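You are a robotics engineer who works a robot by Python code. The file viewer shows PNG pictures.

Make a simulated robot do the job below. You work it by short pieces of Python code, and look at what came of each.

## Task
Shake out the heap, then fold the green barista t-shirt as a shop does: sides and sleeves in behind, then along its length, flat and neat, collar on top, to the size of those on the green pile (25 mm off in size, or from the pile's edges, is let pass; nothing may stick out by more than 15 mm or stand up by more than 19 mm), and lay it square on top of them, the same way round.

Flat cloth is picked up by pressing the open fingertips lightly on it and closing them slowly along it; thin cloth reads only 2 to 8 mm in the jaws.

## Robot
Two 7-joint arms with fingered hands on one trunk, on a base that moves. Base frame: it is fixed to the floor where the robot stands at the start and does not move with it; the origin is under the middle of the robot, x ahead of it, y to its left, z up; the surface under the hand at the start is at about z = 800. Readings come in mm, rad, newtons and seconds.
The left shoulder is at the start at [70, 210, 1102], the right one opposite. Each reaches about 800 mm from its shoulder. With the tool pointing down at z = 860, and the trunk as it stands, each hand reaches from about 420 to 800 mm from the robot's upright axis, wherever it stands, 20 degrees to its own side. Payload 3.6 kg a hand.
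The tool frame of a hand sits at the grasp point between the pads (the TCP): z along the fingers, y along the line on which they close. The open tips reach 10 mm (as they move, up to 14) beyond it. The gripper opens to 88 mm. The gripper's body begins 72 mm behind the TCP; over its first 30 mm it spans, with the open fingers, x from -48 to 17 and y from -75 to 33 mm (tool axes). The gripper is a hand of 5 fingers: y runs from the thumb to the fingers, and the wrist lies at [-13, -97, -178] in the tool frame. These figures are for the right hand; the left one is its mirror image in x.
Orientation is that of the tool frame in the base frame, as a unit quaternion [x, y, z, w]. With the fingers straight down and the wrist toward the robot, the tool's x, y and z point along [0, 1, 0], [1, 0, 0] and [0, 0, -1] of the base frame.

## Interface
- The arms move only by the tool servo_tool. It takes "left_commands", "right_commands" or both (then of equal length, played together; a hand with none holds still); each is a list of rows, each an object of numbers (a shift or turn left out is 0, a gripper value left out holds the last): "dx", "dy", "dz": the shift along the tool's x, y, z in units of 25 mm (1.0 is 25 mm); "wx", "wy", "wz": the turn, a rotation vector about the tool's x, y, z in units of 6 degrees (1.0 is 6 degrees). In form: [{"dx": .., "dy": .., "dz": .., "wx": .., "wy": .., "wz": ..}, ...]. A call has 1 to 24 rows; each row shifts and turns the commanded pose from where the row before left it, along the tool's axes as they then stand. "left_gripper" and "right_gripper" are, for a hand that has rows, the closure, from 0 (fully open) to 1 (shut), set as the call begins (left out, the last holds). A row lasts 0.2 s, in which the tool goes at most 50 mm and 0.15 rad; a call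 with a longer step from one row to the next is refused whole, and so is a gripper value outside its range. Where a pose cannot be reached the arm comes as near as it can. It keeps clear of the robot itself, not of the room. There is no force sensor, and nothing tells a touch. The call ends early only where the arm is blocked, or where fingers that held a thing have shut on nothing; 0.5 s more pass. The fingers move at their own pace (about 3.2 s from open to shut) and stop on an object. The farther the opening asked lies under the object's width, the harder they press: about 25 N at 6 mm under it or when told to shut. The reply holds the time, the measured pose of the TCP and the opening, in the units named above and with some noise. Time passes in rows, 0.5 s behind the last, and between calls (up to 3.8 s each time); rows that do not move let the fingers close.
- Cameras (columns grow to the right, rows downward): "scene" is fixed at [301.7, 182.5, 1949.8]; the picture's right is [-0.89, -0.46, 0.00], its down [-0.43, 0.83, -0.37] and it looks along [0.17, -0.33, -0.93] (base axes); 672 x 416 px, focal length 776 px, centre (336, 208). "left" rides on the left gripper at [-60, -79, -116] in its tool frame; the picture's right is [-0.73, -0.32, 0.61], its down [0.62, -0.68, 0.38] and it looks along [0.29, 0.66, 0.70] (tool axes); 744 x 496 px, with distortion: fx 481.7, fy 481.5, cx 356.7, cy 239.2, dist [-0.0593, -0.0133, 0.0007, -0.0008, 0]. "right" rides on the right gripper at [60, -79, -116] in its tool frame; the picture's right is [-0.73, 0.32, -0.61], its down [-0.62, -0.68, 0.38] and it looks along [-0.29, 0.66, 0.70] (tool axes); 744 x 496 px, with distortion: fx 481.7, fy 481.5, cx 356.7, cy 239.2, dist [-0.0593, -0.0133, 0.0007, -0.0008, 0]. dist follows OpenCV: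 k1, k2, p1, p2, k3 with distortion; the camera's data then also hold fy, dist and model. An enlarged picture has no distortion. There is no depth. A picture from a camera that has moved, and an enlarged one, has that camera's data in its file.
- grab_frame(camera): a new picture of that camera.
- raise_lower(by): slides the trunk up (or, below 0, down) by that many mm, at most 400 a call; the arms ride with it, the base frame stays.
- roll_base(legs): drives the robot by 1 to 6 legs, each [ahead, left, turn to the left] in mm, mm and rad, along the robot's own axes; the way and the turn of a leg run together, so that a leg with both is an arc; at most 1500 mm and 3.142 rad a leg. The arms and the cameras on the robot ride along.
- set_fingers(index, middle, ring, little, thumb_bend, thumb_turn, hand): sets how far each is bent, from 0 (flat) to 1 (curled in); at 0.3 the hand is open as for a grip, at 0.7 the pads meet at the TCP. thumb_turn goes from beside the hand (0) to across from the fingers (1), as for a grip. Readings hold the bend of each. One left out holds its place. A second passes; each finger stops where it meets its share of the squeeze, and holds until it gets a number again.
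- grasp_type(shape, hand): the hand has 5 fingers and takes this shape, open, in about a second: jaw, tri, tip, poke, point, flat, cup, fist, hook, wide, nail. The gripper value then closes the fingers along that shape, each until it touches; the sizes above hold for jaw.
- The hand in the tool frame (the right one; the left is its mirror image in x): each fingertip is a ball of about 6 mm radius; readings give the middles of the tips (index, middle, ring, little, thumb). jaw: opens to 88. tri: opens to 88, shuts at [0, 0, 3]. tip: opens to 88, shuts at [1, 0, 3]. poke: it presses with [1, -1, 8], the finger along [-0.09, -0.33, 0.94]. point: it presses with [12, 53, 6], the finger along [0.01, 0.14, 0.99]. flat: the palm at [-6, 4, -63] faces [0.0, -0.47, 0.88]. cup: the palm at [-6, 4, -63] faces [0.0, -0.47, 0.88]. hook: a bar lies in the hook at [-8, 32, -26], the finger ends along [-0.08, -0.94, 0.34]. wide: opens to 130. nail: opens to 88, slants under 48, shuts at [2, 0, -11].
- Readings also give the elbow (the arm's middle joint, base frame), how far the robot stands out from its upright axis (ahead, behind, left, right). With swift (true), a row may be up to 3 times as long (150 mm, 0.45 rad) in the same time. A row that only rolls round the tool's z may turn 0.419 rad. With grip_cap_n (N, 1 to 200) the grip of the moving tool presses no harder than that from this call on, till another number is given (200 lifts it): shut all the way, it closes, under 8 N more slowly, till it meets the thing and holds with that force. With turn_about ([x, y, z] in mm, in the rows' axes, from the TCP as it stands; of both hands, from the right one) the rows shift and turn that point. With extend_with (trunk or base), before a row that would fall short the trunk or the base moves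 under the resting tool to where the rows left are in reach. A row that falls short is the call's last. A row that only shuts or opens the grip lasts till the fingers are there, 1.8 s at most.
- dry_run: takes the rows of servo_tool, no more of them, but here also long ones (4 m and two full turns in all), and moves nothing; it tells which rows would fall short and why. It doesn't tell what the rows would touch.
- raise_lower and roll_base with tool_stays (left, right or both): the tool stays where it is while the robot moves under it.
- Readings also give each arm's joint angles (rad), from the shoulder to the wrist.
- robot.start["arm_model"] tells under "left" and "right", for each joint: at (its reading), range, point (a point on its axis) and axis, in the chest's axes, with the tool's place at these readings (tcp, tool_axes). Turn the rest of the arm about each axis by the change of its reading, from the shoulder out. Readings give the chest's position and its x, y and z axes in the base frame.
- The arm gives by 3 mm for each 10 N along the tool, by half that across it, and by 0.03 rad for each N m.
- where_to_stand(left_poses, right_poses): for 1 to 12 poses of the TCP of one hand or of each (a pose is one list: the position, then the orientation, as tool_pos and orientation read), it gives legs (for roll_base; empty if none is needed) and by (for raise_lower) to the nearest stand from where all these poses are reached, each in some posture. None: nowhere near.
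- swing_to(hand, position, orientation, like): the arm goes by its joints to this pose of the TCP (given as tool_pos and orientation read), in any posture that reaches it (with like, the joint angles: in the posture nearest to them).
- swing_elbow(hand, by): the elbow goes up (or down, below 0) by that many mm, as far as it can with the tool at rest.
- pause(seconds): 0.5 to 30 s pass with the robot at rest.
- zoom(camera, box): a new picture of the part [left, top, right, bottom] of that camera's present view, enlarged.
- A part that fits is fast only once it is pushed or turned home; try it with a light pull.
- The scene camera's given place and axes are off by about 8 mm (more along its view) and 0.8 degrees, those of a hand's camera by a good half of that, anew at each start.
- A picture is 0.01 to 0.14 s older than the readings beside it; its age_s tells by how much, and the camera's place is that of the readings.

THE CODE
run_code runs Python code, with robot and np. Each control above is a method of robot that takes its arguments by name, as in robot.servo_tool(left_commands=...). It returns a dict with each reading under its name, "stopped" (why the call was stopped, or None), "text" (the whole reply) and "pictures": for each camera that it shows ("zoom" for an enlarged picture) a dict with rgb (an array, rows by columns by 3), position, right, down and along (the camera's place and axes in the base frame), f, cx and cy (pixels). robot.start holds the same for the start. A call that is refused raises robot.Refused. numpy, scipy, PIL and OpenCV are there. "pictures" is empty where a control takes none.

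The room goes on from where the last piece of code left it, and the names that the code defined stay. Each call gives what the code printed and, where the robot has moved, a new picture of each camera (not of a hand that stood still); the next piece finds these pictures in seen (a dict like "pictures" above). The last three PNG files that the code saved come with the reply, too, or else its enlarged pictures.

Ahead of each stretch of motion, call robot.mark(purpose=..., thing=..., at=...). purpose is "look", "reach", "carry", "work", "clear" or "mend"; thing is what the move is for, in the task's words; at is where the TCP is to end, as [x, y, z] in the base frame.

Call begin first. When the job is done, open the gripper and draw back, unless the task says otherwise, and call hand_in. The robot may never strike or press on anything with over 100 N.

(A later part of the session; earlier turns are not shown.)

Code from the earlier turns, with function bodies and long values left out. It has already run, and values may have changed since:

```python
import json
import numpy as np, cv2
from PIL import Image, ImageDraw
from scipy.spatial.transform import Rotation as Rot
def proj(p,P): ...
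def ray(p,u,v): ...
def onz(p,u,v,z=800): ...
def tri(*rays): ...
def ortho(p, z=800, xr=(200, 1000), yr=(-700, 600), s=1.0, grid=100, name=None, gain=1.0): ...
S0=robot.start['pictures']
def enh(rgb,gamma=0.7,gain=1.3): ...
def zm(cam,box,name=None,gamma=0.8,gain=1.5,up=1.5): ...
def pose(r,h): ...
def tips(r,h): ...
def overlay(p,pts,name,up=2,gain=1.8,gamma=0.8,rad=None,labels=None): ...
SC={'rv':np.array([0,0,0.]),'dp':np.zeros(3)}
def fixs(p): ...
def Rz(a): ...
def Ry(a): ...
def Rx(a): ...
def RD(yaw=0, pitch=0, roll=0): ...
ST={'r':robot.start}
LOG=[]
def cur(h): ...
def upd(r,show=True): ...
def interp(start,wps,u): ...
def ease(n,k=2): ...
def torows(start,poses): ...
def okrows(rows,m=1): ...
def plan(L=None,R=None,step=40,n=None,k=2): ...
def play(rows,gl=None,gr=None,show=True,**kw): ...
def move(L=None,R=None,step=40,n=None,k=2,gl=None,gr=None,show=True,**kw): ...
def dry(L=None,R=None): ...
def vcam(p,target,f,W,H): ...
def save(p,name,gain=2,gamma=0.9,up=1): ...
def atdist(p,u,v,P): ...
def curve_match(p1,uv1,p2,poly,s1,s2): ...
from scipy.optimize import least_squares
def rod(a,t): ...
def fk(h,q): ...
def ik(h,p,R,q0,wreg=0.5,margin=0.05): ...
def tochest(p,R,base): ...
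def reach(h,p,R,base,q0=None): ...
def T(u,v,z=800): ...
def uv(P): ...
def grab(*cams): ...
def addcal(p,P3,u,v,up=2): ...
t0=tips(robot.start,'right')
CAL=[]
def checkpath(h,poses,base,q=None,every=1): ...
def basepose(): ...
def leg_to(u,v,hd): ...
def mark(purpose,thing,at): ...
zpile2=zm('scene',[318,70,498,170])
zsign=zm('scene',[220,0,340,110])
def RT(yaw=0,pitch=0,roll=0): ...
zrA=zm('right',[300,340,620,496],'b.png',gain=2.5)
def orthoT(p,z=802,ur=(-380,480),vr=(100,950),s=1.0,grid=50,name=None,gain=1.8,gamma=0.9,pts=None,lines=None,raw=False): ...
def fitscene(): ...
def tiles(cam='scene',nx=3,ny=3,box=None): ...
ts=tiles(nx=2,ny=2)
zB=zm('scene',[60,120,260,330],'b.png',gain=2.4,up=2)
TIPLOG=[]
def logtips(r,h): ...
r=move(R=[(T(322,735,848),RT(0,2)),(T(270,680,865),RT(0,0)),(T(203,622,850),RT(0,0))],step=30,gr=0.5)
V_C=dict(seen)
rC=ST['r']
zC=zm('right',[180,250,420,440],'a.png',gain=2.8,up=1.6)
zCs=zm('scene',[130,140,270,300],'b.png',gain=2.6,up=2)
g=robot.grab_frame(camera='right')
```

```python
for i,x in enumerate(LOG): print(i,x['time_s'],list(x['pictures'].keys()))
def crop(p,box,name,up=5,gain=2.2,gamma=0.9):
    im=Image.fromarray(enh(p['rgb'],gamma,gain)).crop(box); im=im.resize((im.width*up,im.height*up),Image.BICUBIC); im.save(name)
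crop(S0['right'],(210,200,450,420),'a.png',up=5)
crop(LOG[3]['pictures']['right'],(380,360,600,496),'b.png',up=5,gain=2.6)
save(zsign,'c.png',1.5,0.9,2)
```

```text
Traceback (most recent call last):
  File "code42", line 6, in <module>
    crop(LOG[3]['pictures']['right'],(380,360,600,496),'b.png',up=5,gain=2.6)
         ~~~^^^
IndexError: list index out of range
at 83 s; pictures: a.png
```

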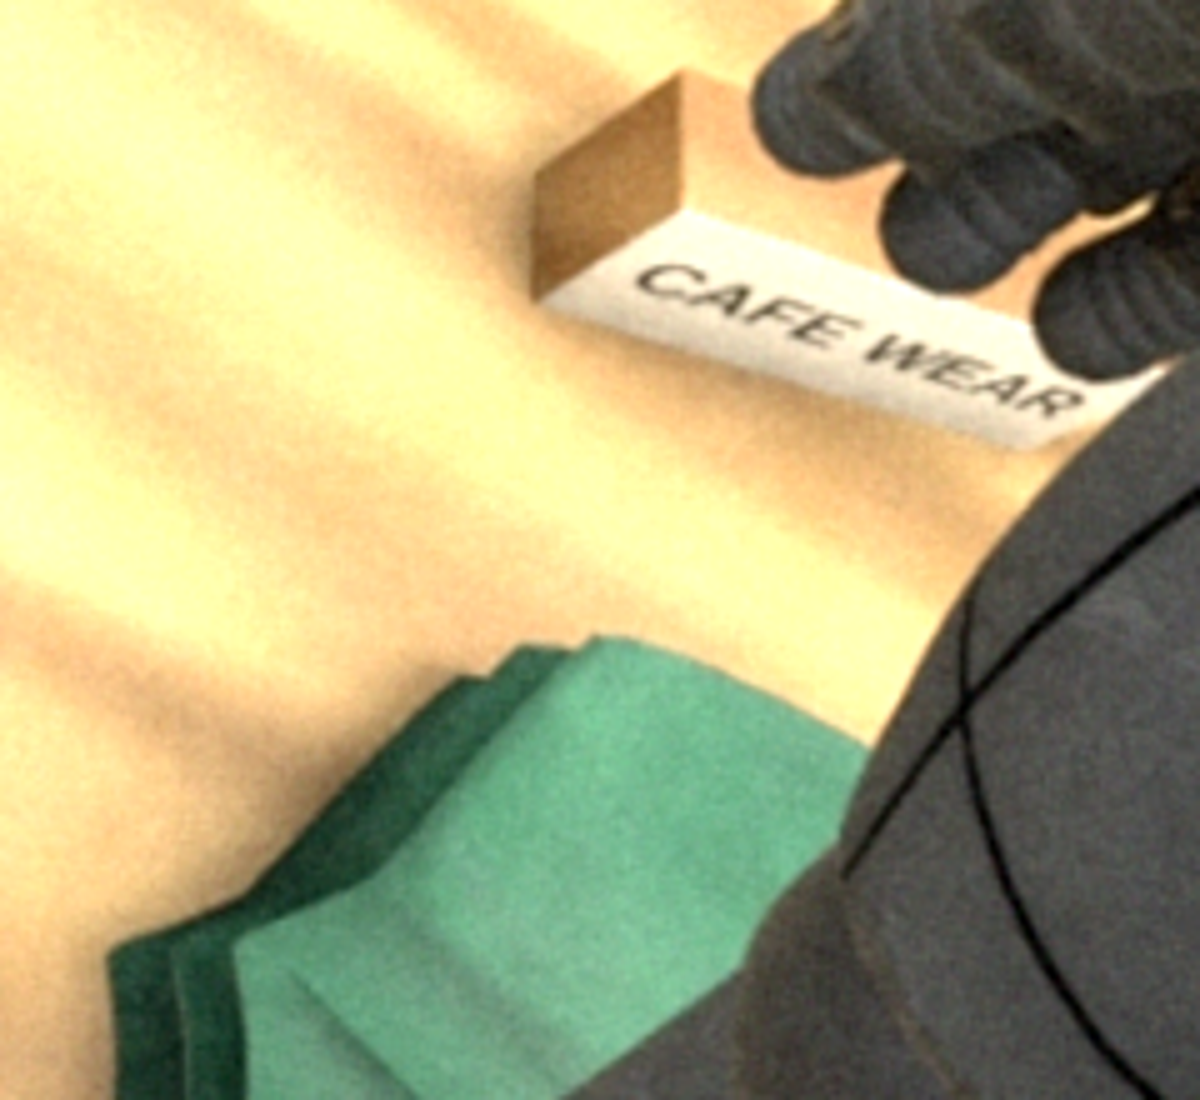

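```python
import os,glob
print(os.getcwd(), sorted(os.listdir('.'))[:200])
save(zsign,'c.png',1.5,0.9,2)
save(zpile2,'b.png',2.4,0.9,2)
```

```text
/workdir/runs/start0 ['.link', '.mark', '.new', '.shown', 'a.png', 'b.png', 'c.png', 'now.json', 'o1.png', 'o2.png', 'o3.png', 'pics', 'printed.txt']
at 83 s; pictures: c.png, b.png
```

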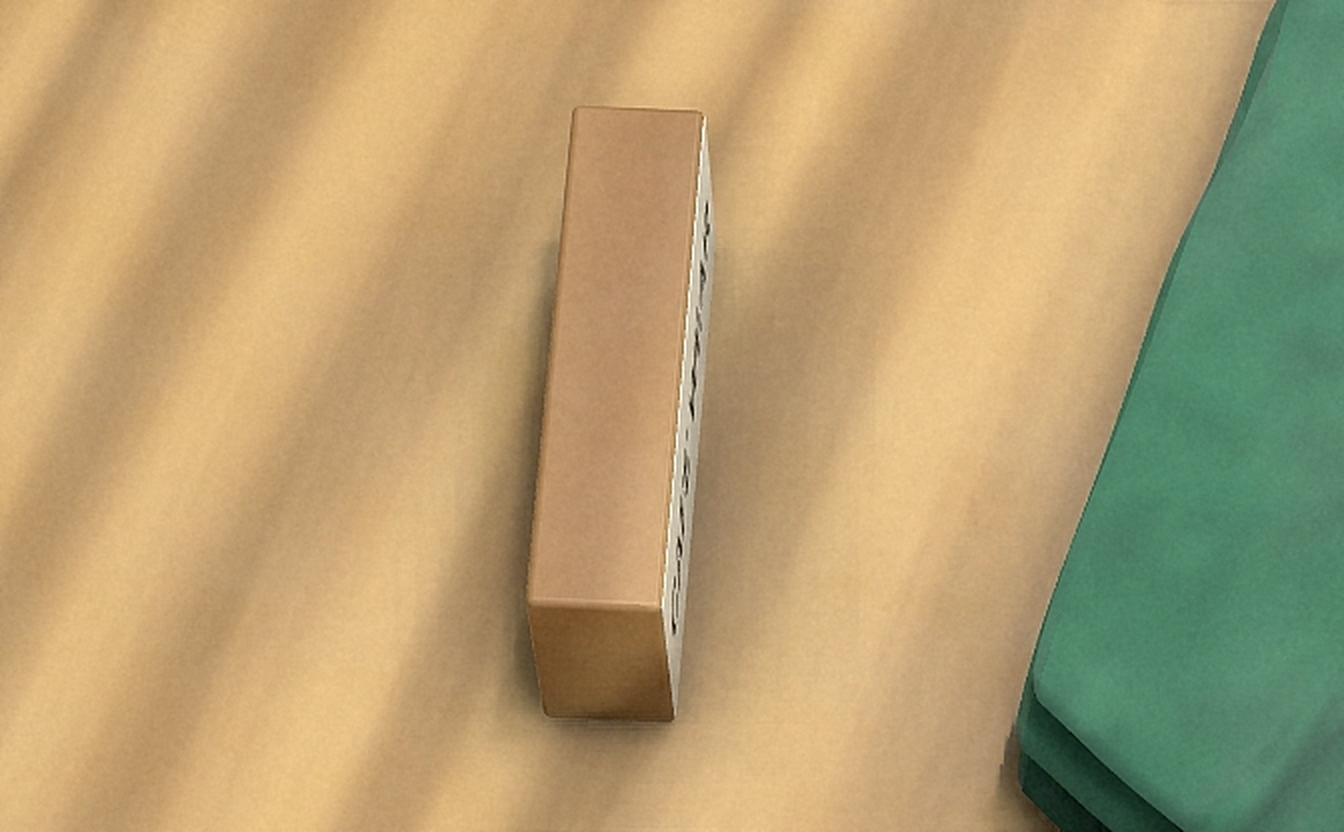

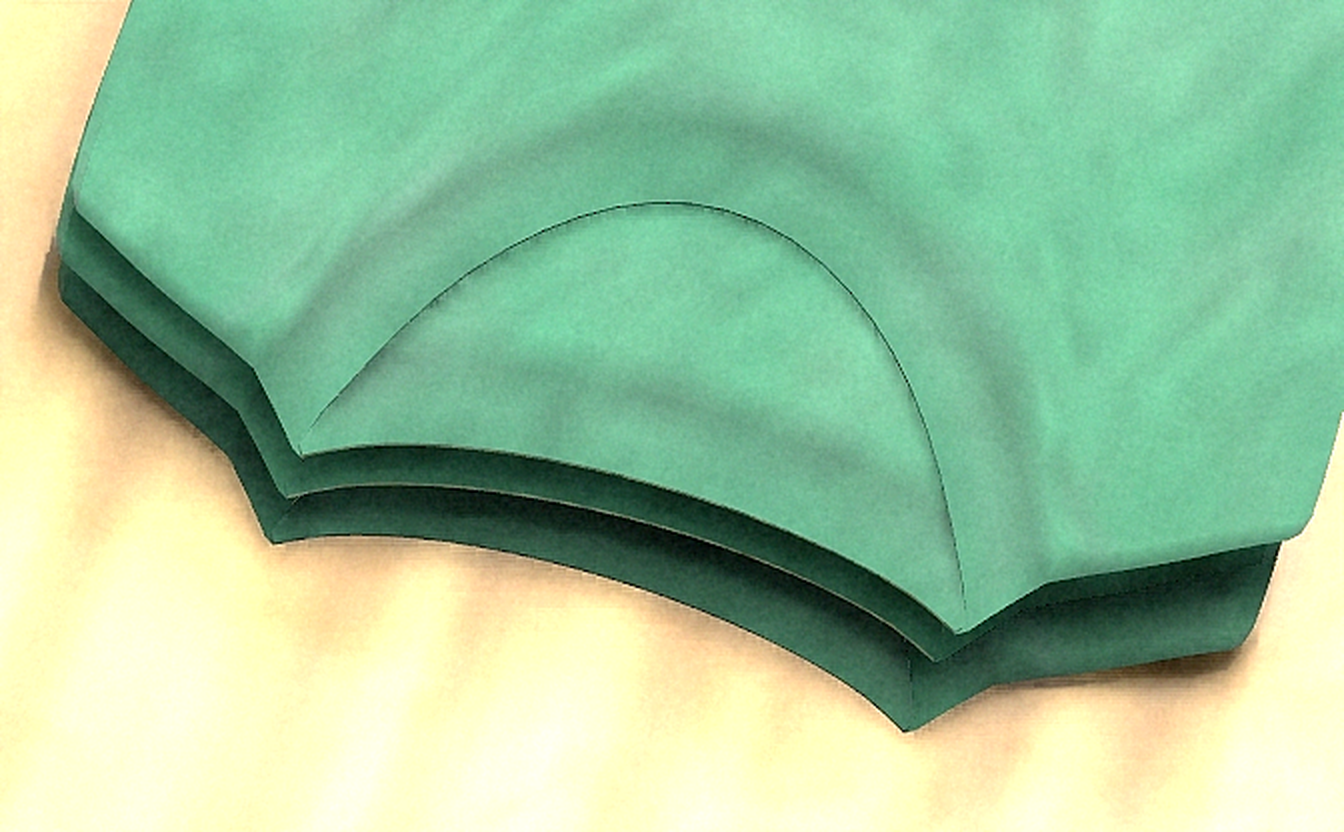

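```python
fs=sorted(os.listdir('pics')); print(fs)
f=[x for x in fs if 'right' in x][:3]
for x in f:
    if x.endswith('.png'): print(x,Image.open('pics/'+x).info)
```

```text
['000_left.json', '000_left.png', '000_right.json', '000_right.png', '000_scene.json', '000_scene.png', '001_left.json', '001_left.png', '001_right.json', '001_right.png', '001_scene.json', '001_scene.png', '002_zoom.json', '002_zoom.png', '003_zoom.json', '003_zoom.png', '004_zoom.json', '004_zoom.png', '005_zoom.json', '005_zoom.png', '006_zoom.json', '006_zoom.png', '007_zoom.json', '007_zoom.png', '008_zoom.json', '008_zoom.png', '009_zoom.json', '009_zoom.png', '010_zoom.json', '010_zoom.png', '013_left.json', '013_left.png', '013_right.json', '013_right.png', '013_scene.json', '013_scene.png', '014_zoom.json', '014_zoom.png', '017_left.json', '017_left.png', '017_right.json', '017_right.png', '017_scene.json', '017_scene.png', '018_zoom.json', '018_zoom.png', '020_left.json', '020_left.png', '020_right.json', '020_right.png', '020_scene.json', '020_scene.png', '022_left.json', '022_left.png', '022_right.json', '022_right.png', '022_scene.json', '022_scene.png', '025_scene.json', '025_scene.png', '026_left.json', '026_left.png', '027_right.json', '027_right.png', '028_left.json', '028_left.png', '028_right.json', '028_right.png', '028_scene.json', '028_scene.png', '029_zoom.json', '029_zoom.png', '030_zoom.json', '030_zoom.png', '031_zoom.json', '031_zoom.png', '032_zoom.json', '032_zoom.png', '033_zoom.json', '033_zoom.png', '034_zoom.json', '034_zoom.png', '036_left.json', '036_left.png', '036_right.json', '036_right.png', '036_scene.json', '036_scene.png', '038_left.json', '038_left.png', '038_right.json', '038_right.png', '038_scene.json', '038_scene.png', '039_zoom.json', '039_zoom.png',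 '040_zoom.json', '040_zoom.png', '043_left.json', '043_left.png', '043_right.json', '043_right.png', '043_scene.json', '043_scene.png', '045_left.json', '045_left.png', '045_right.json', '045_right.png', '045_scene.json', '045_scene.png', '047_left.json', '047_left.png', '047_right.json', '047_right.png', '047_scene.json', '047_scene.png', '049_left.json', '049_left.png', '049_right.json', '049_right.png', '049_scene.json', '049_scene.png', '050_scene.json', '050_scene.png', '051_left.json', '051_left.png', '052_right.json', '052_right.png', '054_left.json', '054_left.png', '054_right.json', '054_right.png', '054_scene.json', '054_scene.png', '055_scene.json', '055_scene.png', '056_zoom.json', '056_zoom.png', '057_zoom.json', '057_zoom.png', '058_zoom.json', '058_zoom.png', '059_zoom.json', '059_zoom.png', '062_left.json', '062_left.png', '062_right.json', '062_right.png', '062_scene.json', '062_scene.png', '063_zoom.json', '063_zoom.png', '064_zoom.json', '064_zoom.png', '066_left.json', '066_left.png', '066_right.json', '066_right.png', '066_scene.json', '066_scene.png', '067_zoom.json', '067_zoom.png', '068_zoom.json', '068_zoom.png', '069_zoom.json', '069_zoom.png', '070_zoom.json', '070_zoom.png', '072_left.json', '072_left.png', '072_right.json', '072_right.png', '072_scene.json', '072_scene.png', '073_zoom.json', '073_zoom.png', '074_zoom.json', '074_zoom.png', '075_zoom.json', '075_zoom.png', '076_zoom.json', '076_zoom.png', '077_zoom.json', '077_zoom.png', '080_left.json', '080_left.png', '080_right.json', '080_right.png', '080_scene.json', '080_scene.png', '081_zoom.json', '081_zoom.png', '082_zoom.json', '082_zoom.png', '083_right.json', '083_right.png']
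000_right.png {}
at 83 s; pictures: none, as the robot has not moved
```

```python
def loadpic(n):
    j=json.load(open('pics/'+n+'.json')); p={k:(np.array(v) if isinstance(v,list) else v) for k,v in j.items()}
    p['rgb']=np.array(Image.open('pics/'+n+'.png').convert('RGB')); return p
R15=loadpic('020_right'); R8=loadpic('017_right'); R3=loadpic('013_right')
print({k:v for k,v in R15.items() if k!='rgb'})
crop(R15,(380,360,600,496),'a.png',up=5,gain=2.6)
crop(R8,(480,90,660,170),'b.png',up=6,gain=1.8)
crop(R8,(500,360,660,496),'c.png',up=6,gain=3)
```

```text
{'position': array([ 492.7, -112.4, 1046.9]), 'right': array([-0.0126, -0.7971,  0.6037]), 'down': array([-0.8793, -0.2786, -0.3863]), 'along': array([ 0.4761, -0.5357, -0.6974]), 'f': 481.7, 'cx': 356.7, 'cy': 239.2, 'fy': 481.5, 'dist': array([-0.0593, -0.0133,  0.0007, -0.0008,  0.    ]), 'model': 'radial', 'age_s': 0.121}
at 83 s; pictures: a.png, b.png, c.png
```

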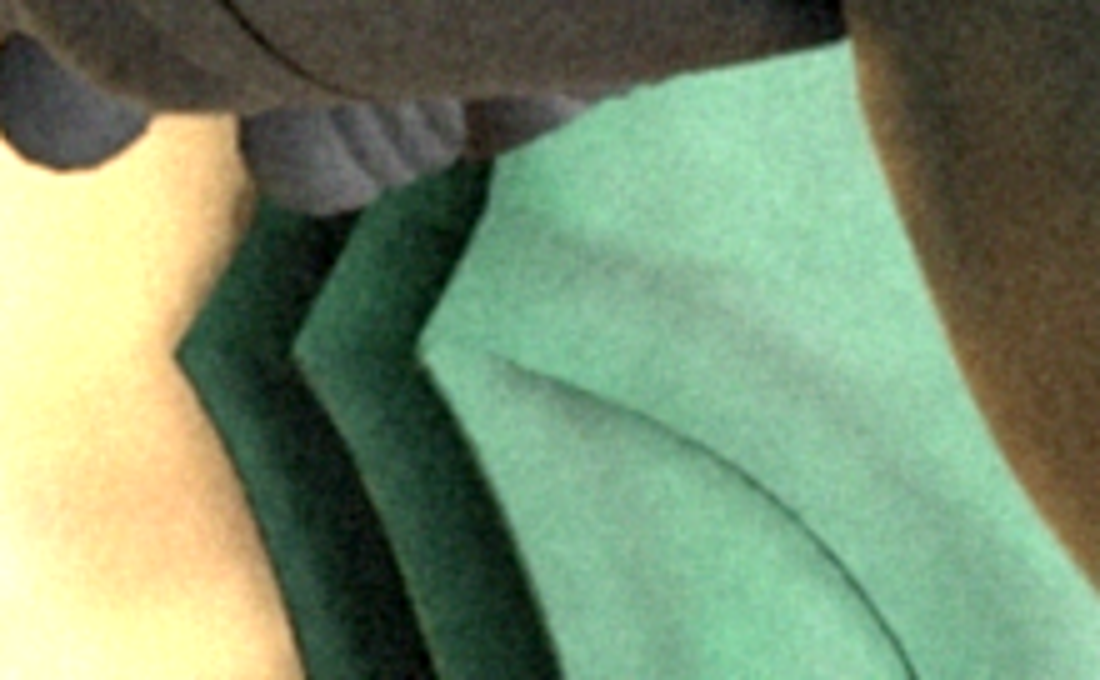

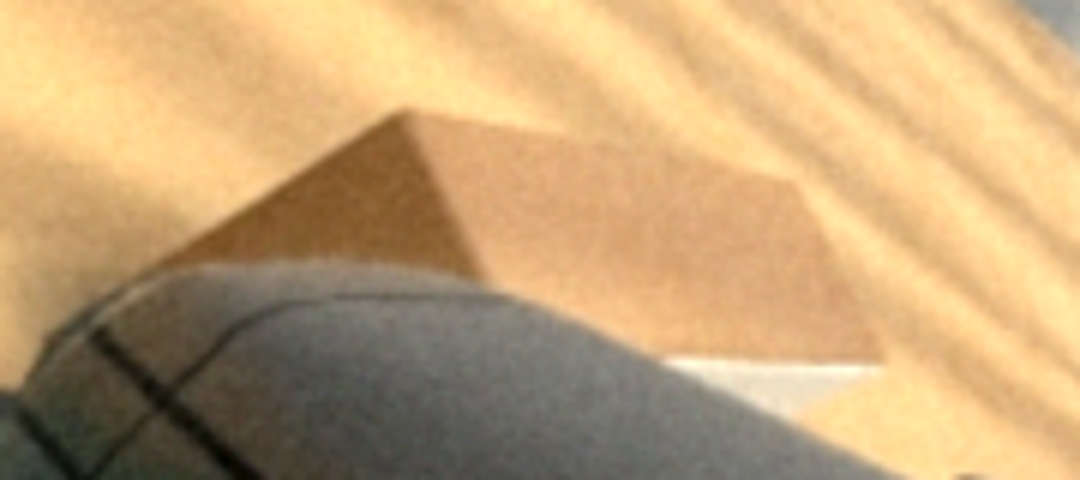

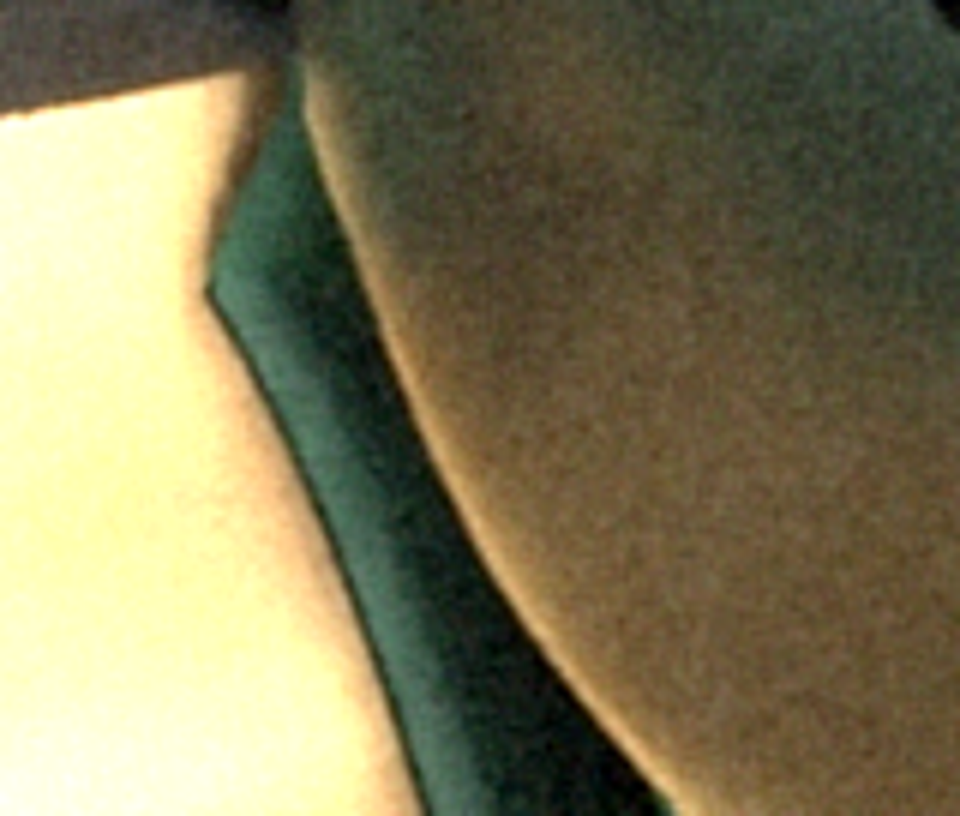

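```python
OBS=[]  # (cam, picture, pose-id, name or 3D point, u, v, sigma px)
def ob(cam,p,pid,pt,u,v,s=1,off=(0,0),sig=0.6): OBS.append((cam,p,pid,pt,off[0]+u/s,off[1]+v/s,sig))
for n,u,v in [('Pf3',301,456),('Pf2',287,498),('Pf1',274,545),('Pn3',960,634),('Pn2',936,661),('Pn1',907,733)]: ob('scene',zpile2,None,n,u,v,2,sig=1)
for n,u,v in [('Stfl',527,600),('Stnl',661,607),('Sbfl',543,716),('Sbnl',674,722),('Stfr',573,106),('Stnr',706,112)]: ob('scene',zsign,None,n,u,v,2,sig=1.5)
for n,u,v in [('Stfl',683,68),('Stnl',686,208),('Sbfl',533,177),('Sbnl',534,303),('Pf1',108,950),('Pf2',171,948),('Pf3',233,943)]: ob('right',S0['right'],'r0',n,u,v,5,(210,200))
for n,u,v in [('Pf1',174,354),('Pf2',292,353),('Pf3',417,351)]: ob('right',R15,'r15',n,u,v,5,(380,360))
for n,u,v in [('Stfl',406,107),('Stfr',797,181),('Stnr',886,364)]: ob('right',R8,'r8',n,u,v,6,(480,90))
ob('right',R8,'r8','Pf1',205,290,6,(500,360))
for n,u,v in [('Pn1',106,591),('Pn2',198,583),('Pn3',257,550)]: ob('right',zrA,'rA',n,u,v,1.5,sig=1.2)
tC=tips(rC,'right')
for i,(u,v) in enumerate([(820,108),(950,222),(1102,312)]): ob('right',S0['right'],None,t0[i],u,v,5,(210,200),sig=1.2)
for i,(u,v) in enumerate([(834,47),(950,148)]): ob('right',zC,None,tC[i],u,v,1.6,sig=3)
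addcal(zCs,tC[0],622,435)
def cammod(cam,p,x,n=None):
    q=dict(p)
    if cam=='scene':
        Rm=Rot.from_rotvec(x[:3]).as_matrix(); dp=x[3:]
    else:
        A=np.array([p['right'],p['down'],p['along']]).T
        Rm=Rot.from_rotvec(A@x[:3]).as_matrix(); dp=A@x[3:]
    if n is not None: Rm=Rot.from_rotvec(n[:3]).as_matrix()@Rm; dp=dp+n[3:]
    for k in ('right','down','along'): q[k]=Rm@np.asarray(p[k])
    q['position']=np.asarray(p['position'])+dp; return q
CM={'scene':np.r_[SC['rv'],SC['dp']],'right':np.zeros(6),'left':np.zeros(6)}
def fx(cam,p): return cammod(cam,p,CM[cam])
def matches(p1,p2,z,centers,half=14,srch=8,s=2.5):
    out=[]
    for c in centers:
        ims=[]
        for p,hh in ((p1,half),(p2,half+srch)):
            a=orthoT(p,z,(c[0]-hh,c[0]+hh),(c[1]-hh,c[1]+hh),s,raw=True)[...,1].astype(np.float32)
            if a.min()<=0: break
            ims.append(cv2.GaussianBlur(a,(0,0),1.5)-cv2.GaussianBlur(a,(0,0),9))
        if len(ims)<2: continue
        m=cv2.matchTemplate(ims[1],ims[0],cv2.TM_CCOEFF_NORMED); j,i=np.unravel_index(m.argmax(),m.shape)
        if 0<i<m.shape[1]-1 and 0<j<m.shape[0]-1:
            di=(m[j,i-1]-m[j,i+1])/2/(m[j,i-1]-2*m[j,i]+m[j,i+1]); dj=(m[j-1,i]-m[j+1,i])/2/(m[j-1,i]-2*m[j,i]+m[j+1,i])
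            du=(i+di)/s-srch; dv=-((j+dj)/s-srch)
            out.append((c,(du,dv),float(m.max()),proj(p1,T(c[0],c[1],z)),proj(p2,T(c[0]+du,c[1]+dv,z))))
    return out
cs=[(u,v) for u in range(60,300,25) for v in range(560,700,20)]
mm=matches(V_C['right'],fixs(zB),803,cs)
for m in mm:
    if m[2]>0.45: print(m[0],np.round(m[1],1),round(m[2],2))
orthoT(V_C['right'],803,(0,350),(520,780),s=3,name='a.png',gain=2.6)
orthoT(fixs(zB),803,(0,350),(520,780),s=3,name='b.png',gain=2.6)
```

```text
(85, 660) [ 1.2 -0.1] 0.8
(85, 680) [ 0.4 -0.8] 0.88
(110, 640) [ 1.1 -0.3] 0.83
(110, 660) [ 0.5 -1.5] 0.85
(110, 680) [ 4.2 -4.3] 0.88
(135, 600) [ 1.7 -0.1] 0.76
(135, 620) [ 1.6 -0.6] 0.71
(135, 640) [ 0.2 -1.5] 0.83
(135, 660) [ 2.9 -3.9] 0.88
(135, 680) [ 3.5 -4.9] 0.68
(160, 580) [ 2.3 -0. ] 0.71
(160, 600) [2.3 0.2] 0.76
(160, 620) [-3.2 -0.7] 0.76
(160, 640) [ 2.5 -4.3] 0.89
(160, 660) [ 2.6 -4.4] 0.77
(160, 680) [ 2.9 -5.7] 0.55
(185, 600) [-3.4  0.7] 0.48
(185, 620) [ 1.2 -4.4] 0.77
(185, 640) [ 1.6 -4.3] 0.83
(185, 660) [ 1.9 -4.4] 0.77
(185, 680) [ 2.5 -5.4] 0.49
(210, 640) [ 0.9 -4.8] 0.76
(210, 660) [ 1.2 -5.1] 0.7
(235, 660) [-0.2 -7.4] 0.75
at 83 s; pictures: a.png, b.png
```

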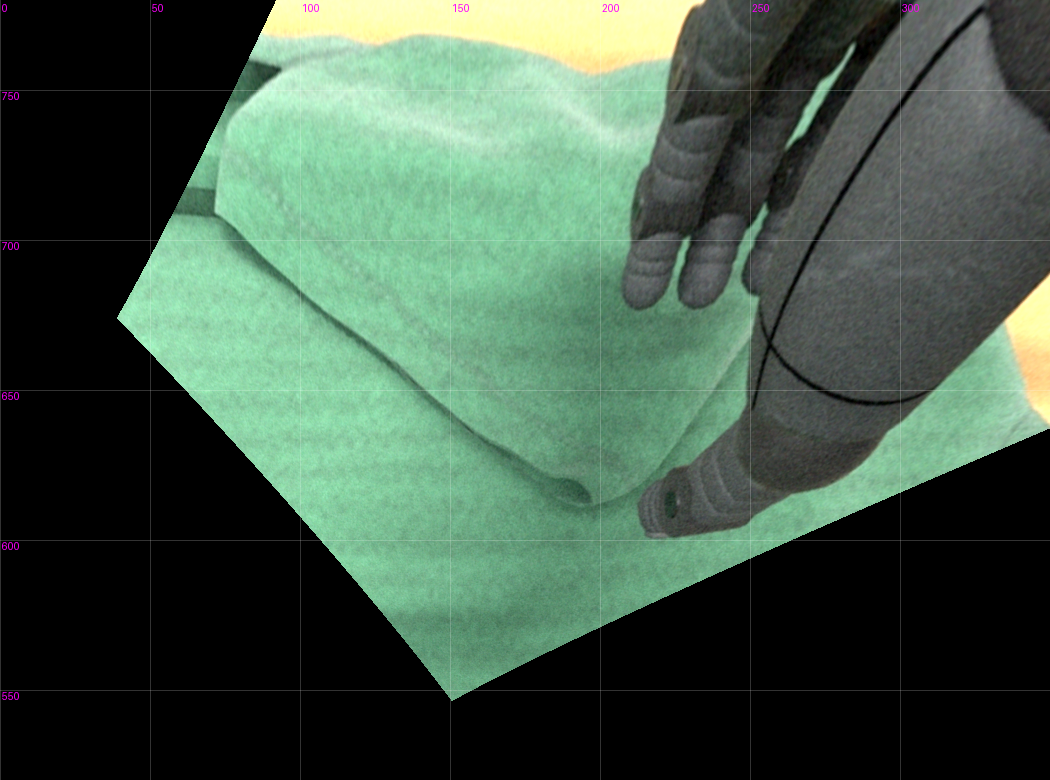

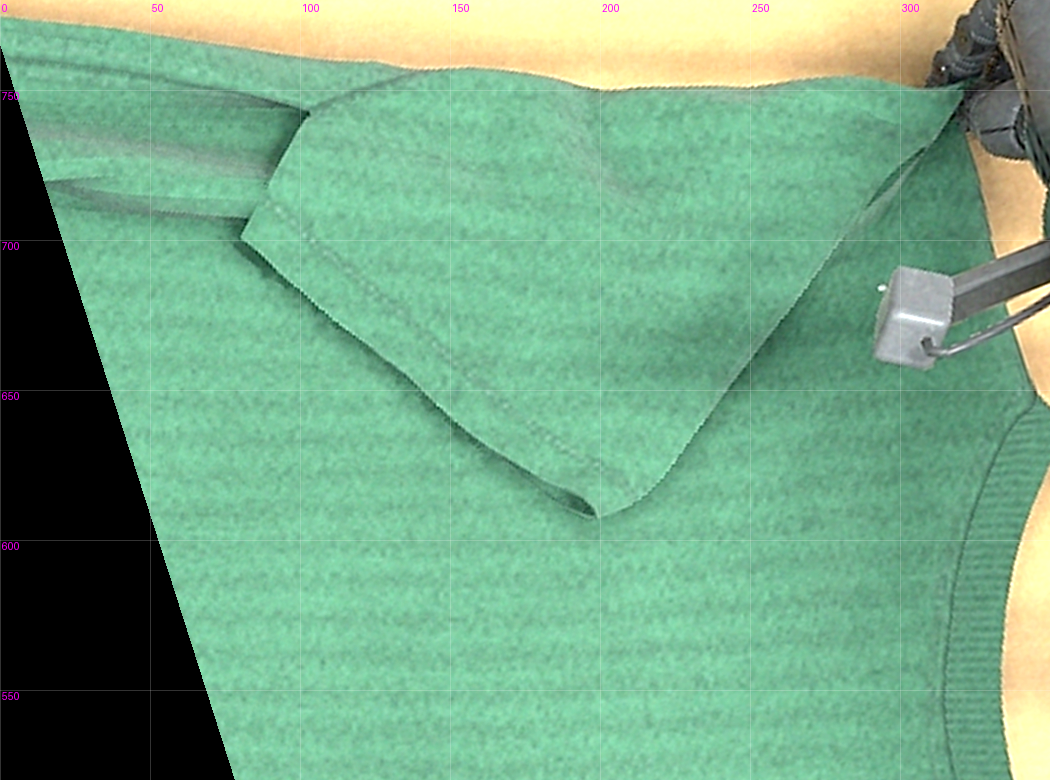

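```python
for m in mm:
    if m[0] in [(85,660),(110,640),(135,600),(135,620),(160,580),(160,600)]:
        n='K%d_%d'%m[0]; ob('right',V_C['right'],'rC',n,*m[3],sig=0.6); ob('scene',zB,None,n,*m[4],sig=0.8)
ZT={'z':800.}
PT={}
def BA(zobs=None,verbose=True):
    names=sorted({o[3] for o in OBS if isinstance(o[3],str)}); pids=sorted({o[2] for o in OBS if o[2]})
    X0=[]
    for n in names:
        rs=[ray(fx(o[0],o[1]),o[4],o[5]) for o in OBS if isinstance(o[3],str) and o[3]==n]
        X0.append(tri(*rs)[0])
    x0=np.r_[CM['scene'],CM['right'],CM['left'],ZT['z'],np.zeros(6*len(pids)),np.ravel(X0)]
    off={'scene':0,'right':6,'left':12}; o2=19+6*len(pids)
    def f(x):
        res=[]; X=x[o2:].reshape(-1,3)
        for cam,p,pid,pt,u,v,sg in OBS:
            n=x[19+6*pids.index(pid):][:6] if pid else None
            q=cammod(cam,p,x[off[cam]:off[cam]+6],n)
            res+=list((proj(q,X[names.index(pt)] if isinstance(pt,str) else pt)-[u,v])/sg)
        q=cammod('scene',S0['scene'],x[:6])
        for P3,a,b in CAL:
            d=P3-q['position']; z=d@q['along']; res+=[(d@q['right']-a*z)/0.9,(d@q['down']-b*z)/0.9]
        for i,n in enumerate(names):
            if n.startswith('Sb'): res.append((X[i,2]-x[18])/0.4)
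            if n.startswith('K'): res.append((X[i,2]-x[18]-3.5)/1.0)
            if n.startswith('St'): res.append((X[i,2]-X[names.index('Stfl'),2])/0.4)
        if zobs: res.append((x[18]-zobs[0])/zobs[1])
        sg=np.r_[[.008]*3,[6]*3,[.005]*3,[3]*3,[.005]*3,[3]*3]
        return np.r_[res,x[:18]/sg,(x[18]-800)/10,x[19:o2]/np.tile([.002]*3+[.6]*3,len(pids))]
    s=least_squares(f,x0,x_scale='jac',loss='soft_l1',f_scale=2)
    x=s.x; CM['scene'],CM['right'],CM['left']=x[:6],x[6:12],x[12:18]; ZT['z']=x[18]; SC['rv']=x[:3]; SC['dp']=x[3:6]
    C=np.linalg.inv(s.jac.T@s.jac); sd=np.sqrt(np.diag(C))
    for i,n in enumerate(names): PT[n]=x[o2:].reshape(-1,3)[i]
    if verbose:
        print('cost',s.cost,len(s.fun),'max',np.abs(s.fun).max())
        for c in CM: print(c,CM[c].round(4),sd[off[c]:off[c]+6].round(4))
        print('table z',x[18],sd[18])
        for n in names: print(n,uv(PT[n]).round(1))
np.set_printoptions(suppress=True,linewidth=160)
BA()
```

```text
cost 13.725052894232078 165 max 1.6541837815734652
scene [-0.0044  0.0049  0.0073 -8.4445  1.8793  3.7029] [0.0025 0.0026 0.0016 2.7632 2.5314 2.1568]
right [ 0.0009  0.0007 -0.0003  1.3278 -0.0261 -1.775 ] [0.0031 0.0026 0.0028 0.5317 0.6005 1.3131]
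left [-0.  0. -0.  0.  0.  0.] [0.005 0.005 0.005 3.    3.    3.   ]
table z 799.8490421213596 1.7718218609795486
K110_640 [110.4 640.4 803.3]
K135_600 [135.7 600.1 803.4]
K135_620 [135.7 620.2 803.5]
K160_580 [161.  579.9 803.5]
K160_600 [161.  600.1 803.4]
K85_660 [ 85.2 660.5 803.5]
Pf1 [436.3 461.4 801.8]
Pf2 [438.3 459.5 821.2]
Pf3 [439.1 457.3 841. ]
Pn1 [436.  315.6 799.6]
Pn2 [444.5 314.2 819.7]
Pn3 [441.9 311.  840.2]
Sbfl [466.5 632.7 799.7]
Sbnl [474.1 605.3 799.9]
Stfl [466.3 632.6 849.7]
Stfr [590.1 665.7 849.8]
Stnl [473.9 604.6 849.6]
Stnr [597.2 637.9 849.6]
at 83 s; pictures: none, as the robot has not moved
```

```python
g=T(207,628,816.5)
mark('reach','green t-shirt (far sleeve)',g)
r=move(R=[(T(207,627,830),RT(30)),(g,RT(35))],step=30,show=False); logtips(r,'right'); print(uv(tips(r,'right')).round(1))
pre=grab('right')['right']; save(pre,'a.png',2.6)
r=upd(robot.servo_tool(right_commands=[{}]*2,right_gripper=1.0),show=False); logtips(r,'right'); print(uv(tips(r,'right')).round(1))
zD=zm('right',[200,190,480,440],'b.png',gain=2.8,up=1.5)
```

```text
right open 42.2 tips [[5.1, 27.7, 3.0], [-8.7, 28.1, 3.9], [-23.3, 28.0, 0.2], [-35.9, 29.8, -10.5], [-0.2, -28.0, 2.8]] uvz [207.  628.3 816.9]
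[[187.  648.1 813.8]
 [198.1 656.3 812.9]
 [210.2 664.6 816.6]
 [219.5 673.3 827.3]
 [223.2 605.4 814.2]]
right open 0.0 tips [[6.3, -1.7, 1.9], [-8.9, 0.0, 3.4], [-23.2, -1.1, 0.0], [-36.1, -0.1, -10.3], [-1.5, 0.8, 0.7]] uvz [207.  628.3 816.9]
[[202.8 623.3 815. ]
 [214.4 633.4 813.5]
 [226.7 640.6 816.9]
 [236.8 648.8 827.2]
 [207.8 629.8 816.2]]
at 88 s; pictures: scene, right, a.png, b.png
```

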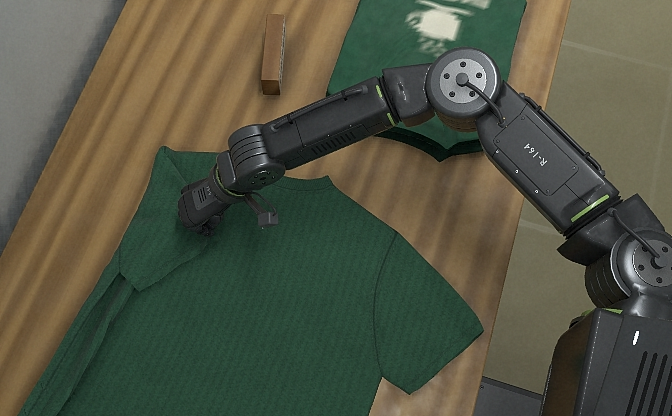

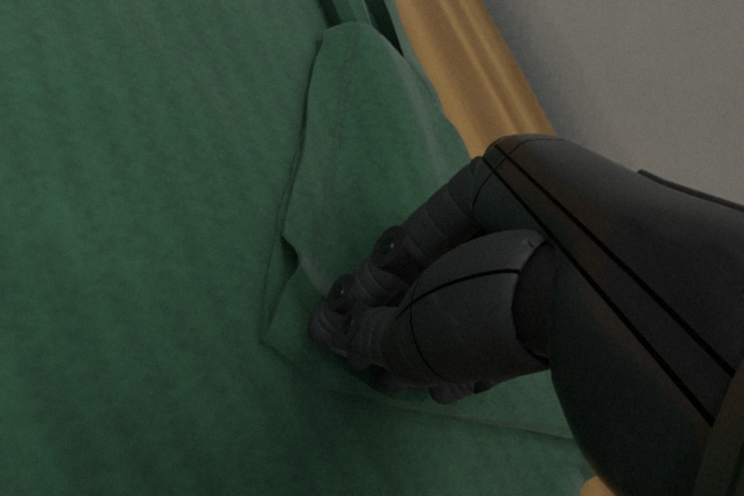

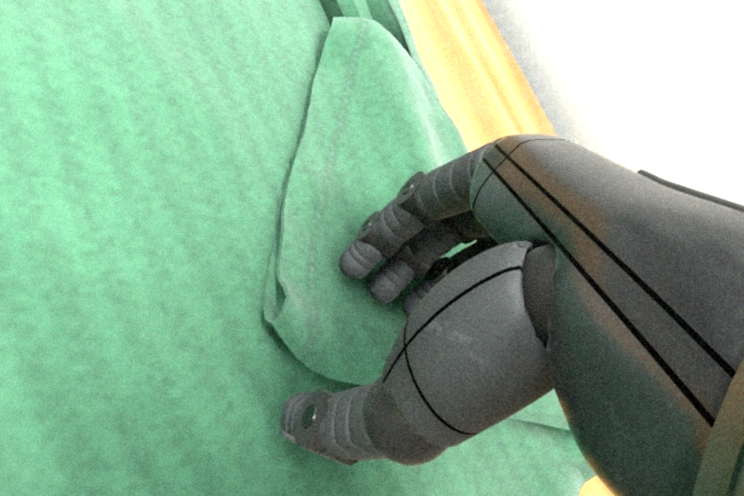

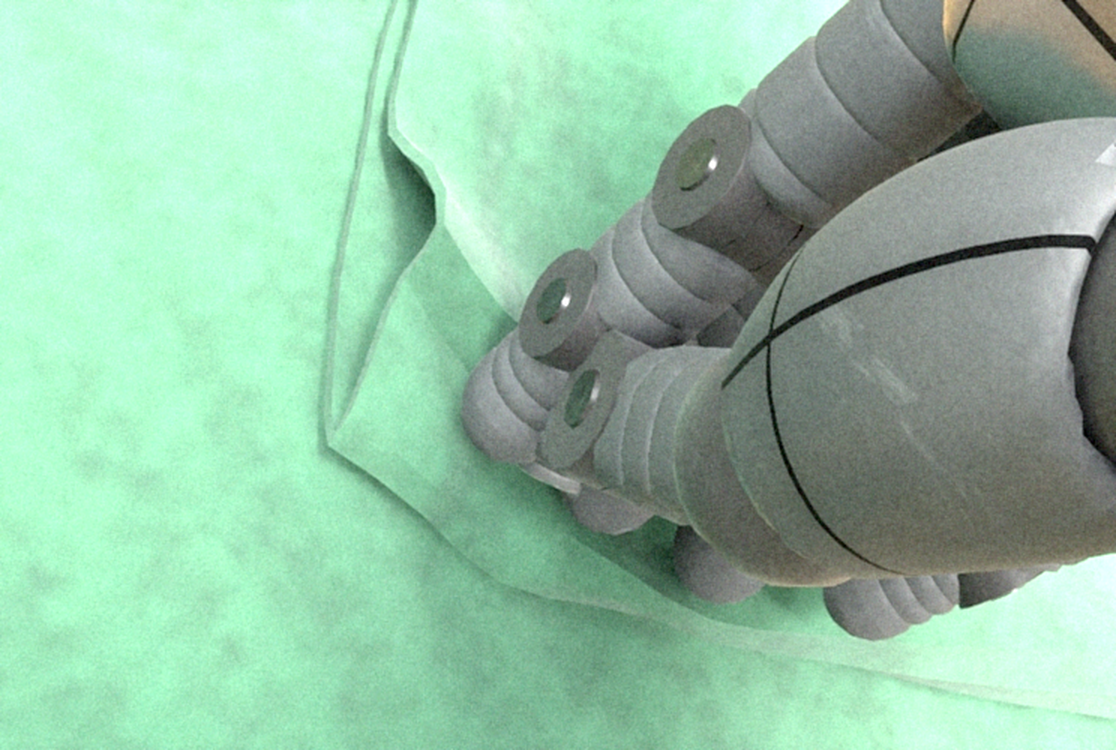

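```python
cs=[(u,v) for u in range(100,240,20) for v in range(570,700,15)]
m2=matches(fx('right',pre),fx('right',V_C['right']),804,cs,half=9,srch=6,s=3)
for m in m2:
    if m[2]>0.6:
        X,e=tri(ray(fx('right',pre),*m[3]),ray(fx('right',V_C['right']),*m[4])); print(m[0],round(m[2],2),uv(X).round(1),round(e[0],2))
orthoT(fx('right',seen['right']),805,(100,320),(550,720),s=5,name='a.png',gain=2.6,grid=10,pts=uv(tips(ST['r'],'right')))
```

```text
(100, 645) 0.83 [ 99.8 645.2 803.7] 0.04
(100, 660) 0.76 [ 99.6 660.4 803.5] 0.06
(100, 675) 0.94 [100.3 674.8 804.3] 0.13
(100, 690) 0.89 [ 97.9 693.8 801.3] 0.32
(120, 630) 0.78 [120.4 629.5 804.7] 0.02
(120, 645) 0.72 [119.7 645.5 803.5] 0.04
(120, 660) 0.96 [119.6 661.  803.3] 0.2
(120, 675) 0.94 [124.  667.9 810.4] 0.06
(120, 690) 0.66 [125.5 679.5 812.7] 0.02
(140, 600) 0.8 [140.3 600.  804.4] 0.17
(140, 615) 0.78 [140.2 614.9 804.4] 0.09
(140, 630) 0.76 [140.2 629.8 804.3] 0.02
(140, 645) 0.92 [143.  639.5 810.3] 0.03
(140, 660) 0.91 [142.9 653.9 810.1] 0.02
(140, 675) 0.8 [142.9 668.3 810.1] 0.02
(160, 585) 0.82 [159.9 585.4 803.5] 0.19
(160, 600) 0.83 [159.9 600.4 803.5] 0.14
(160, 615) 0.69 [159.9 615.5 803.4] 0.14
(160, 630) 0.91 [160.4 629.2 805.2] 0.1
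(160, 645) 0.86 [161.9 640.  809.8] 0.06
(160, 660) 0.66 [161.9 654.5 809.7] 0.08
(180, 585) 0.64 [179.9 585.5 803.2] 0.1
(180, 600) 0.71 [179.9 600.5 803.3] 0.06
(180, 615) 0.63 [180.4 612.9 806.9] 0.22
(180, 630) 0.73 [181.2 624.6 811. ] 0.05
(200, 600) 0.7 [200.  600.7 802.8] 0.1
(200, 615) 0.66 [200.2 610.5 811.3] 0.18
(200, 630) 0.6 [200.3 625.7 810.1] 0.29
Traceback (most recent call last):
  File "code49", line 7, in <module>
    orthoT(fx('right',seen['right']),805,(100,320),(550,720),s=5,name='a.png',gain=2.6,grid=10,pts=uv(tips(ST['r'],'right')))
    ~~~~~~^^^^^^^^^^^^^^^^^^^^^^^^^^^^^^^^^^^^^^^^^^^^^^^^^^^^^^^^^^^^^^^^^^^^^^^^^^^^^^^^^^^^^^^^^^^^^^^^^^^^^^^^^^^^^^^^^^^
  File "code36", line 20, in orthoT
    for a in (pts or []):
              ^^^^^^^^^
ValueError: The truth value of an array with more than one element is ambiguous. Use a.any() or a.all()
at 88 s; pictures: none, as the robot has not moved
```

```python
orthoT(fx('right',seen['right']),807,(100,320),(550,720),s=5,name='a.png',gain=2.6,grid=10,pts=list(uv(tips(ST['r'],'right'))))
```

```text
at 88 s; pictures: a.png
```

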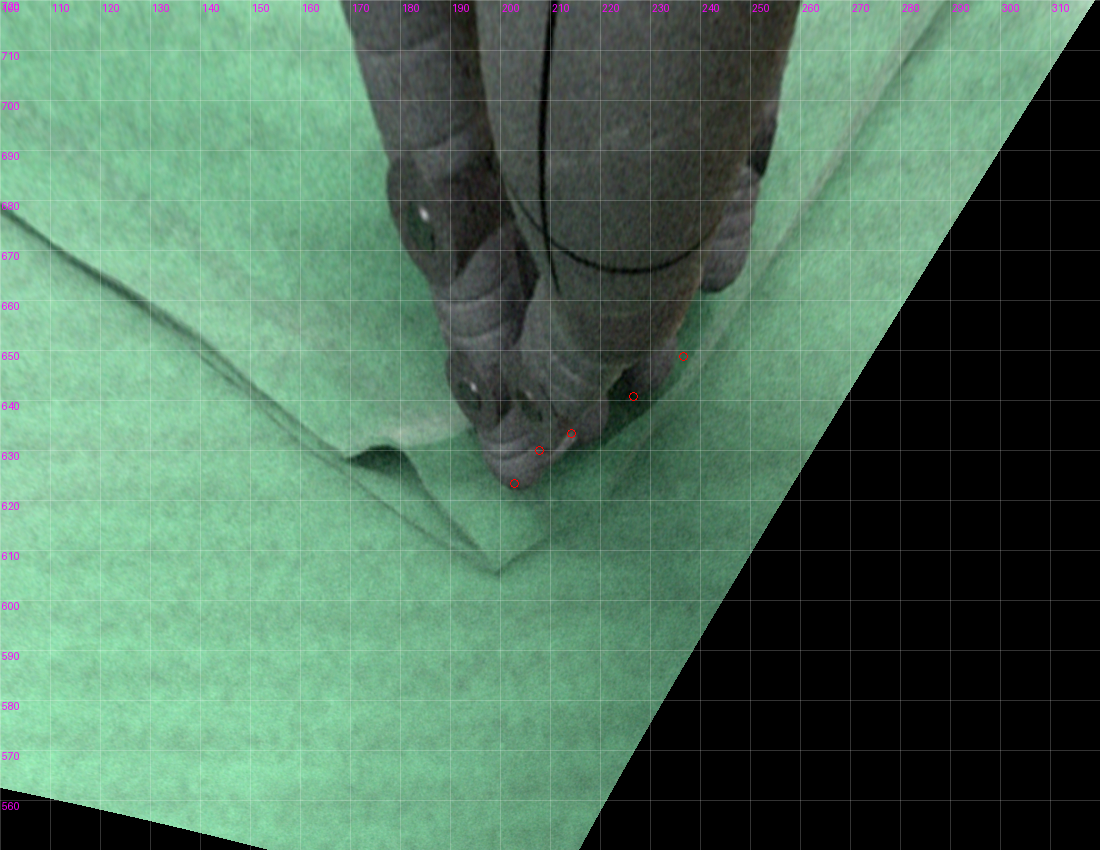

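```python
g=T(207,631,812.8)
mark('mend','green t-shirt (far sleeve): the first pinch slid over it',g)
rows=plan(R=[(T(207,631,826),RT(35,2))],n=2); rows['right']+=[{}]*4
r=play(rows,gr=0.42,show=False); logtips(r,'right')
r=move(R=[(g,RT(35,2))],n=3,show=False); logtips(r,'right'); print(uv(tips(r,'right')).round(1))
pre=grab('right')['right']; save(pre,'a.png',2.6)
r=upd(robot.servo_tool(right_commands=[{}]*2,right_gripper=1.0),show=False); logtips(r,'right'); print(uv(tips(r,'right')).round(1))
zD=zm('right',[200,190,480,440],'b.png',gain=2.8,up=1.5)
```

```text
right open 51.2 tips [[4.7, 30.6, 2.2], [-8.5, 30.9, 3.1], [-23.3, 31.3, -0.4], [-35.7, 33.6, -10.3], [0.5, -32.2, 3.4]] uvz [207.1 630.9 825.9]
right open 51.5 tips [[4.7, 30.6, 2.2], [-8.5, 30.9, 3.1], [-23.3, 31.3, -0.4], [-35.7, 33.6, -10.3], [0.5, -32.2, 3.4]] uvz [206.7 631.3 813.4]
[[185.2 653.7 812.5]
 [195.8 661.6 811.6]
 [207.8 670.3 815.1]
 [216.8 678.9 825.1]
 [224.7 604.8 808.7]]
right open 0.0 tips [[6.0, 2.5, 4.7], [-10.5, 2.7, 3.2], [-23.4, 0.4, 1.7], [-35.4, -0.5, -11.3], [0.2, -9.6, 3.4]] uvz [207.2 630.5 813.7]
[[200.8 629.2 809.1]
 [214.2 638.8 810.6]
 [226.1 644.3 812. ]
 [236.7 650.1 825. ]
 [212.5 622.6 809.9]]
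at 94 s; pictures: scene, right, a.png, b.png
```

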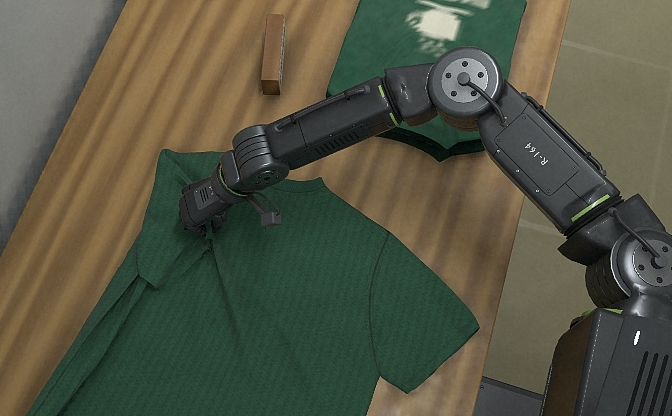

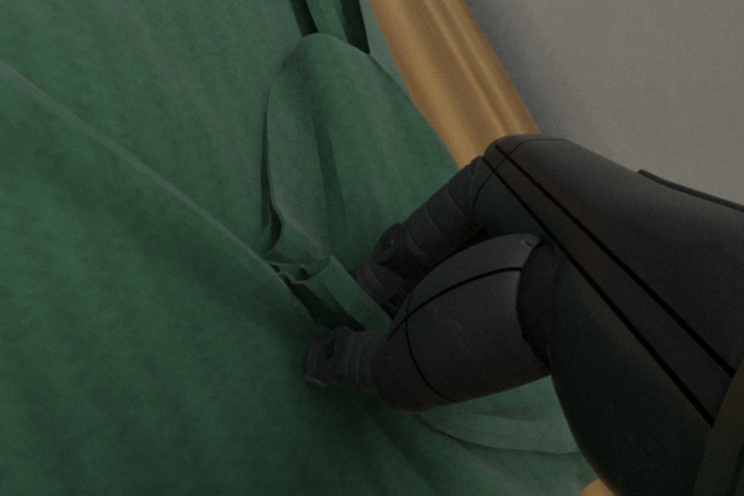

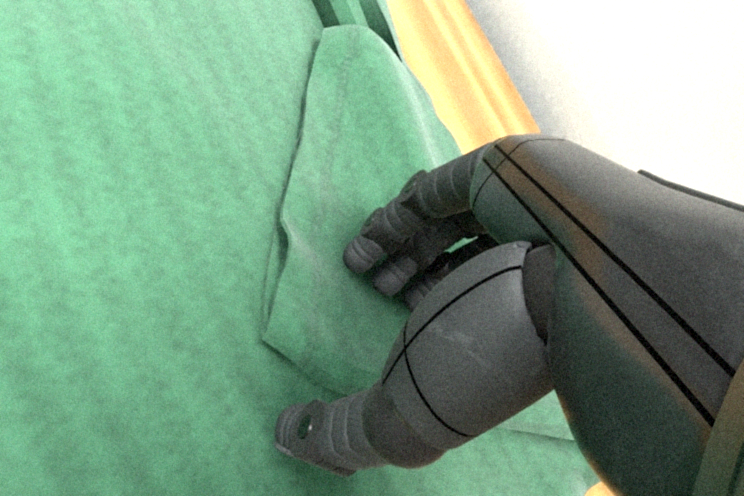

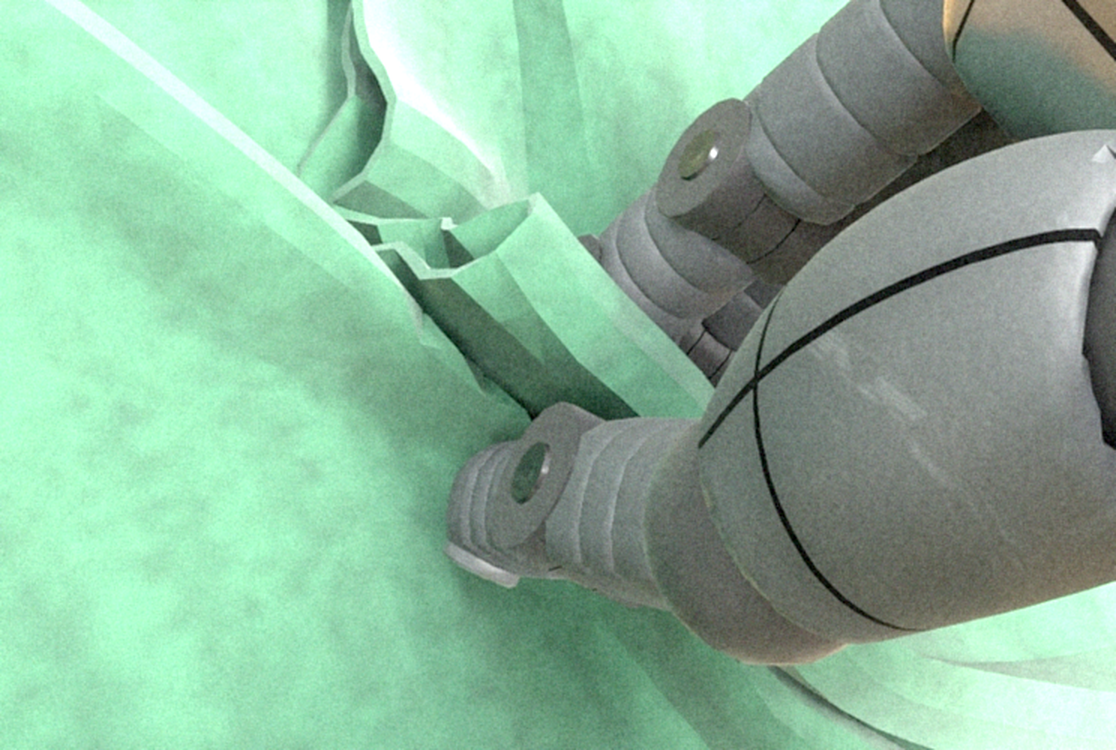

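```python
mark('work','green t-shirt: lift the far sleeve',T(207,628,829))
r=move(R=[(T(207,628,829),RT(35,2))],n=3,show=False); logtips(r,'right')
zD=zm('right',[180,190,480,460],'b.png',gain=2.4,up=1.5)
ts=tiles(nx=2,ny=2)
orthoT(ts,ur=(-200,500),vr=(130,850),s=1.5,name='a.png',z=804)
```

```text
right open 0.0 tips [[6.0, 2.5, 4.7], [-6.7, 3.0, 4.3], [-23.4, 0.4, 1.7], [-35.4, -0.5, -11.3], [0.7, -9.7, 3.4]] uvz [206.9 628.4 827.9]
at 95 s; pictures: scene, right, b.png, a.png
```

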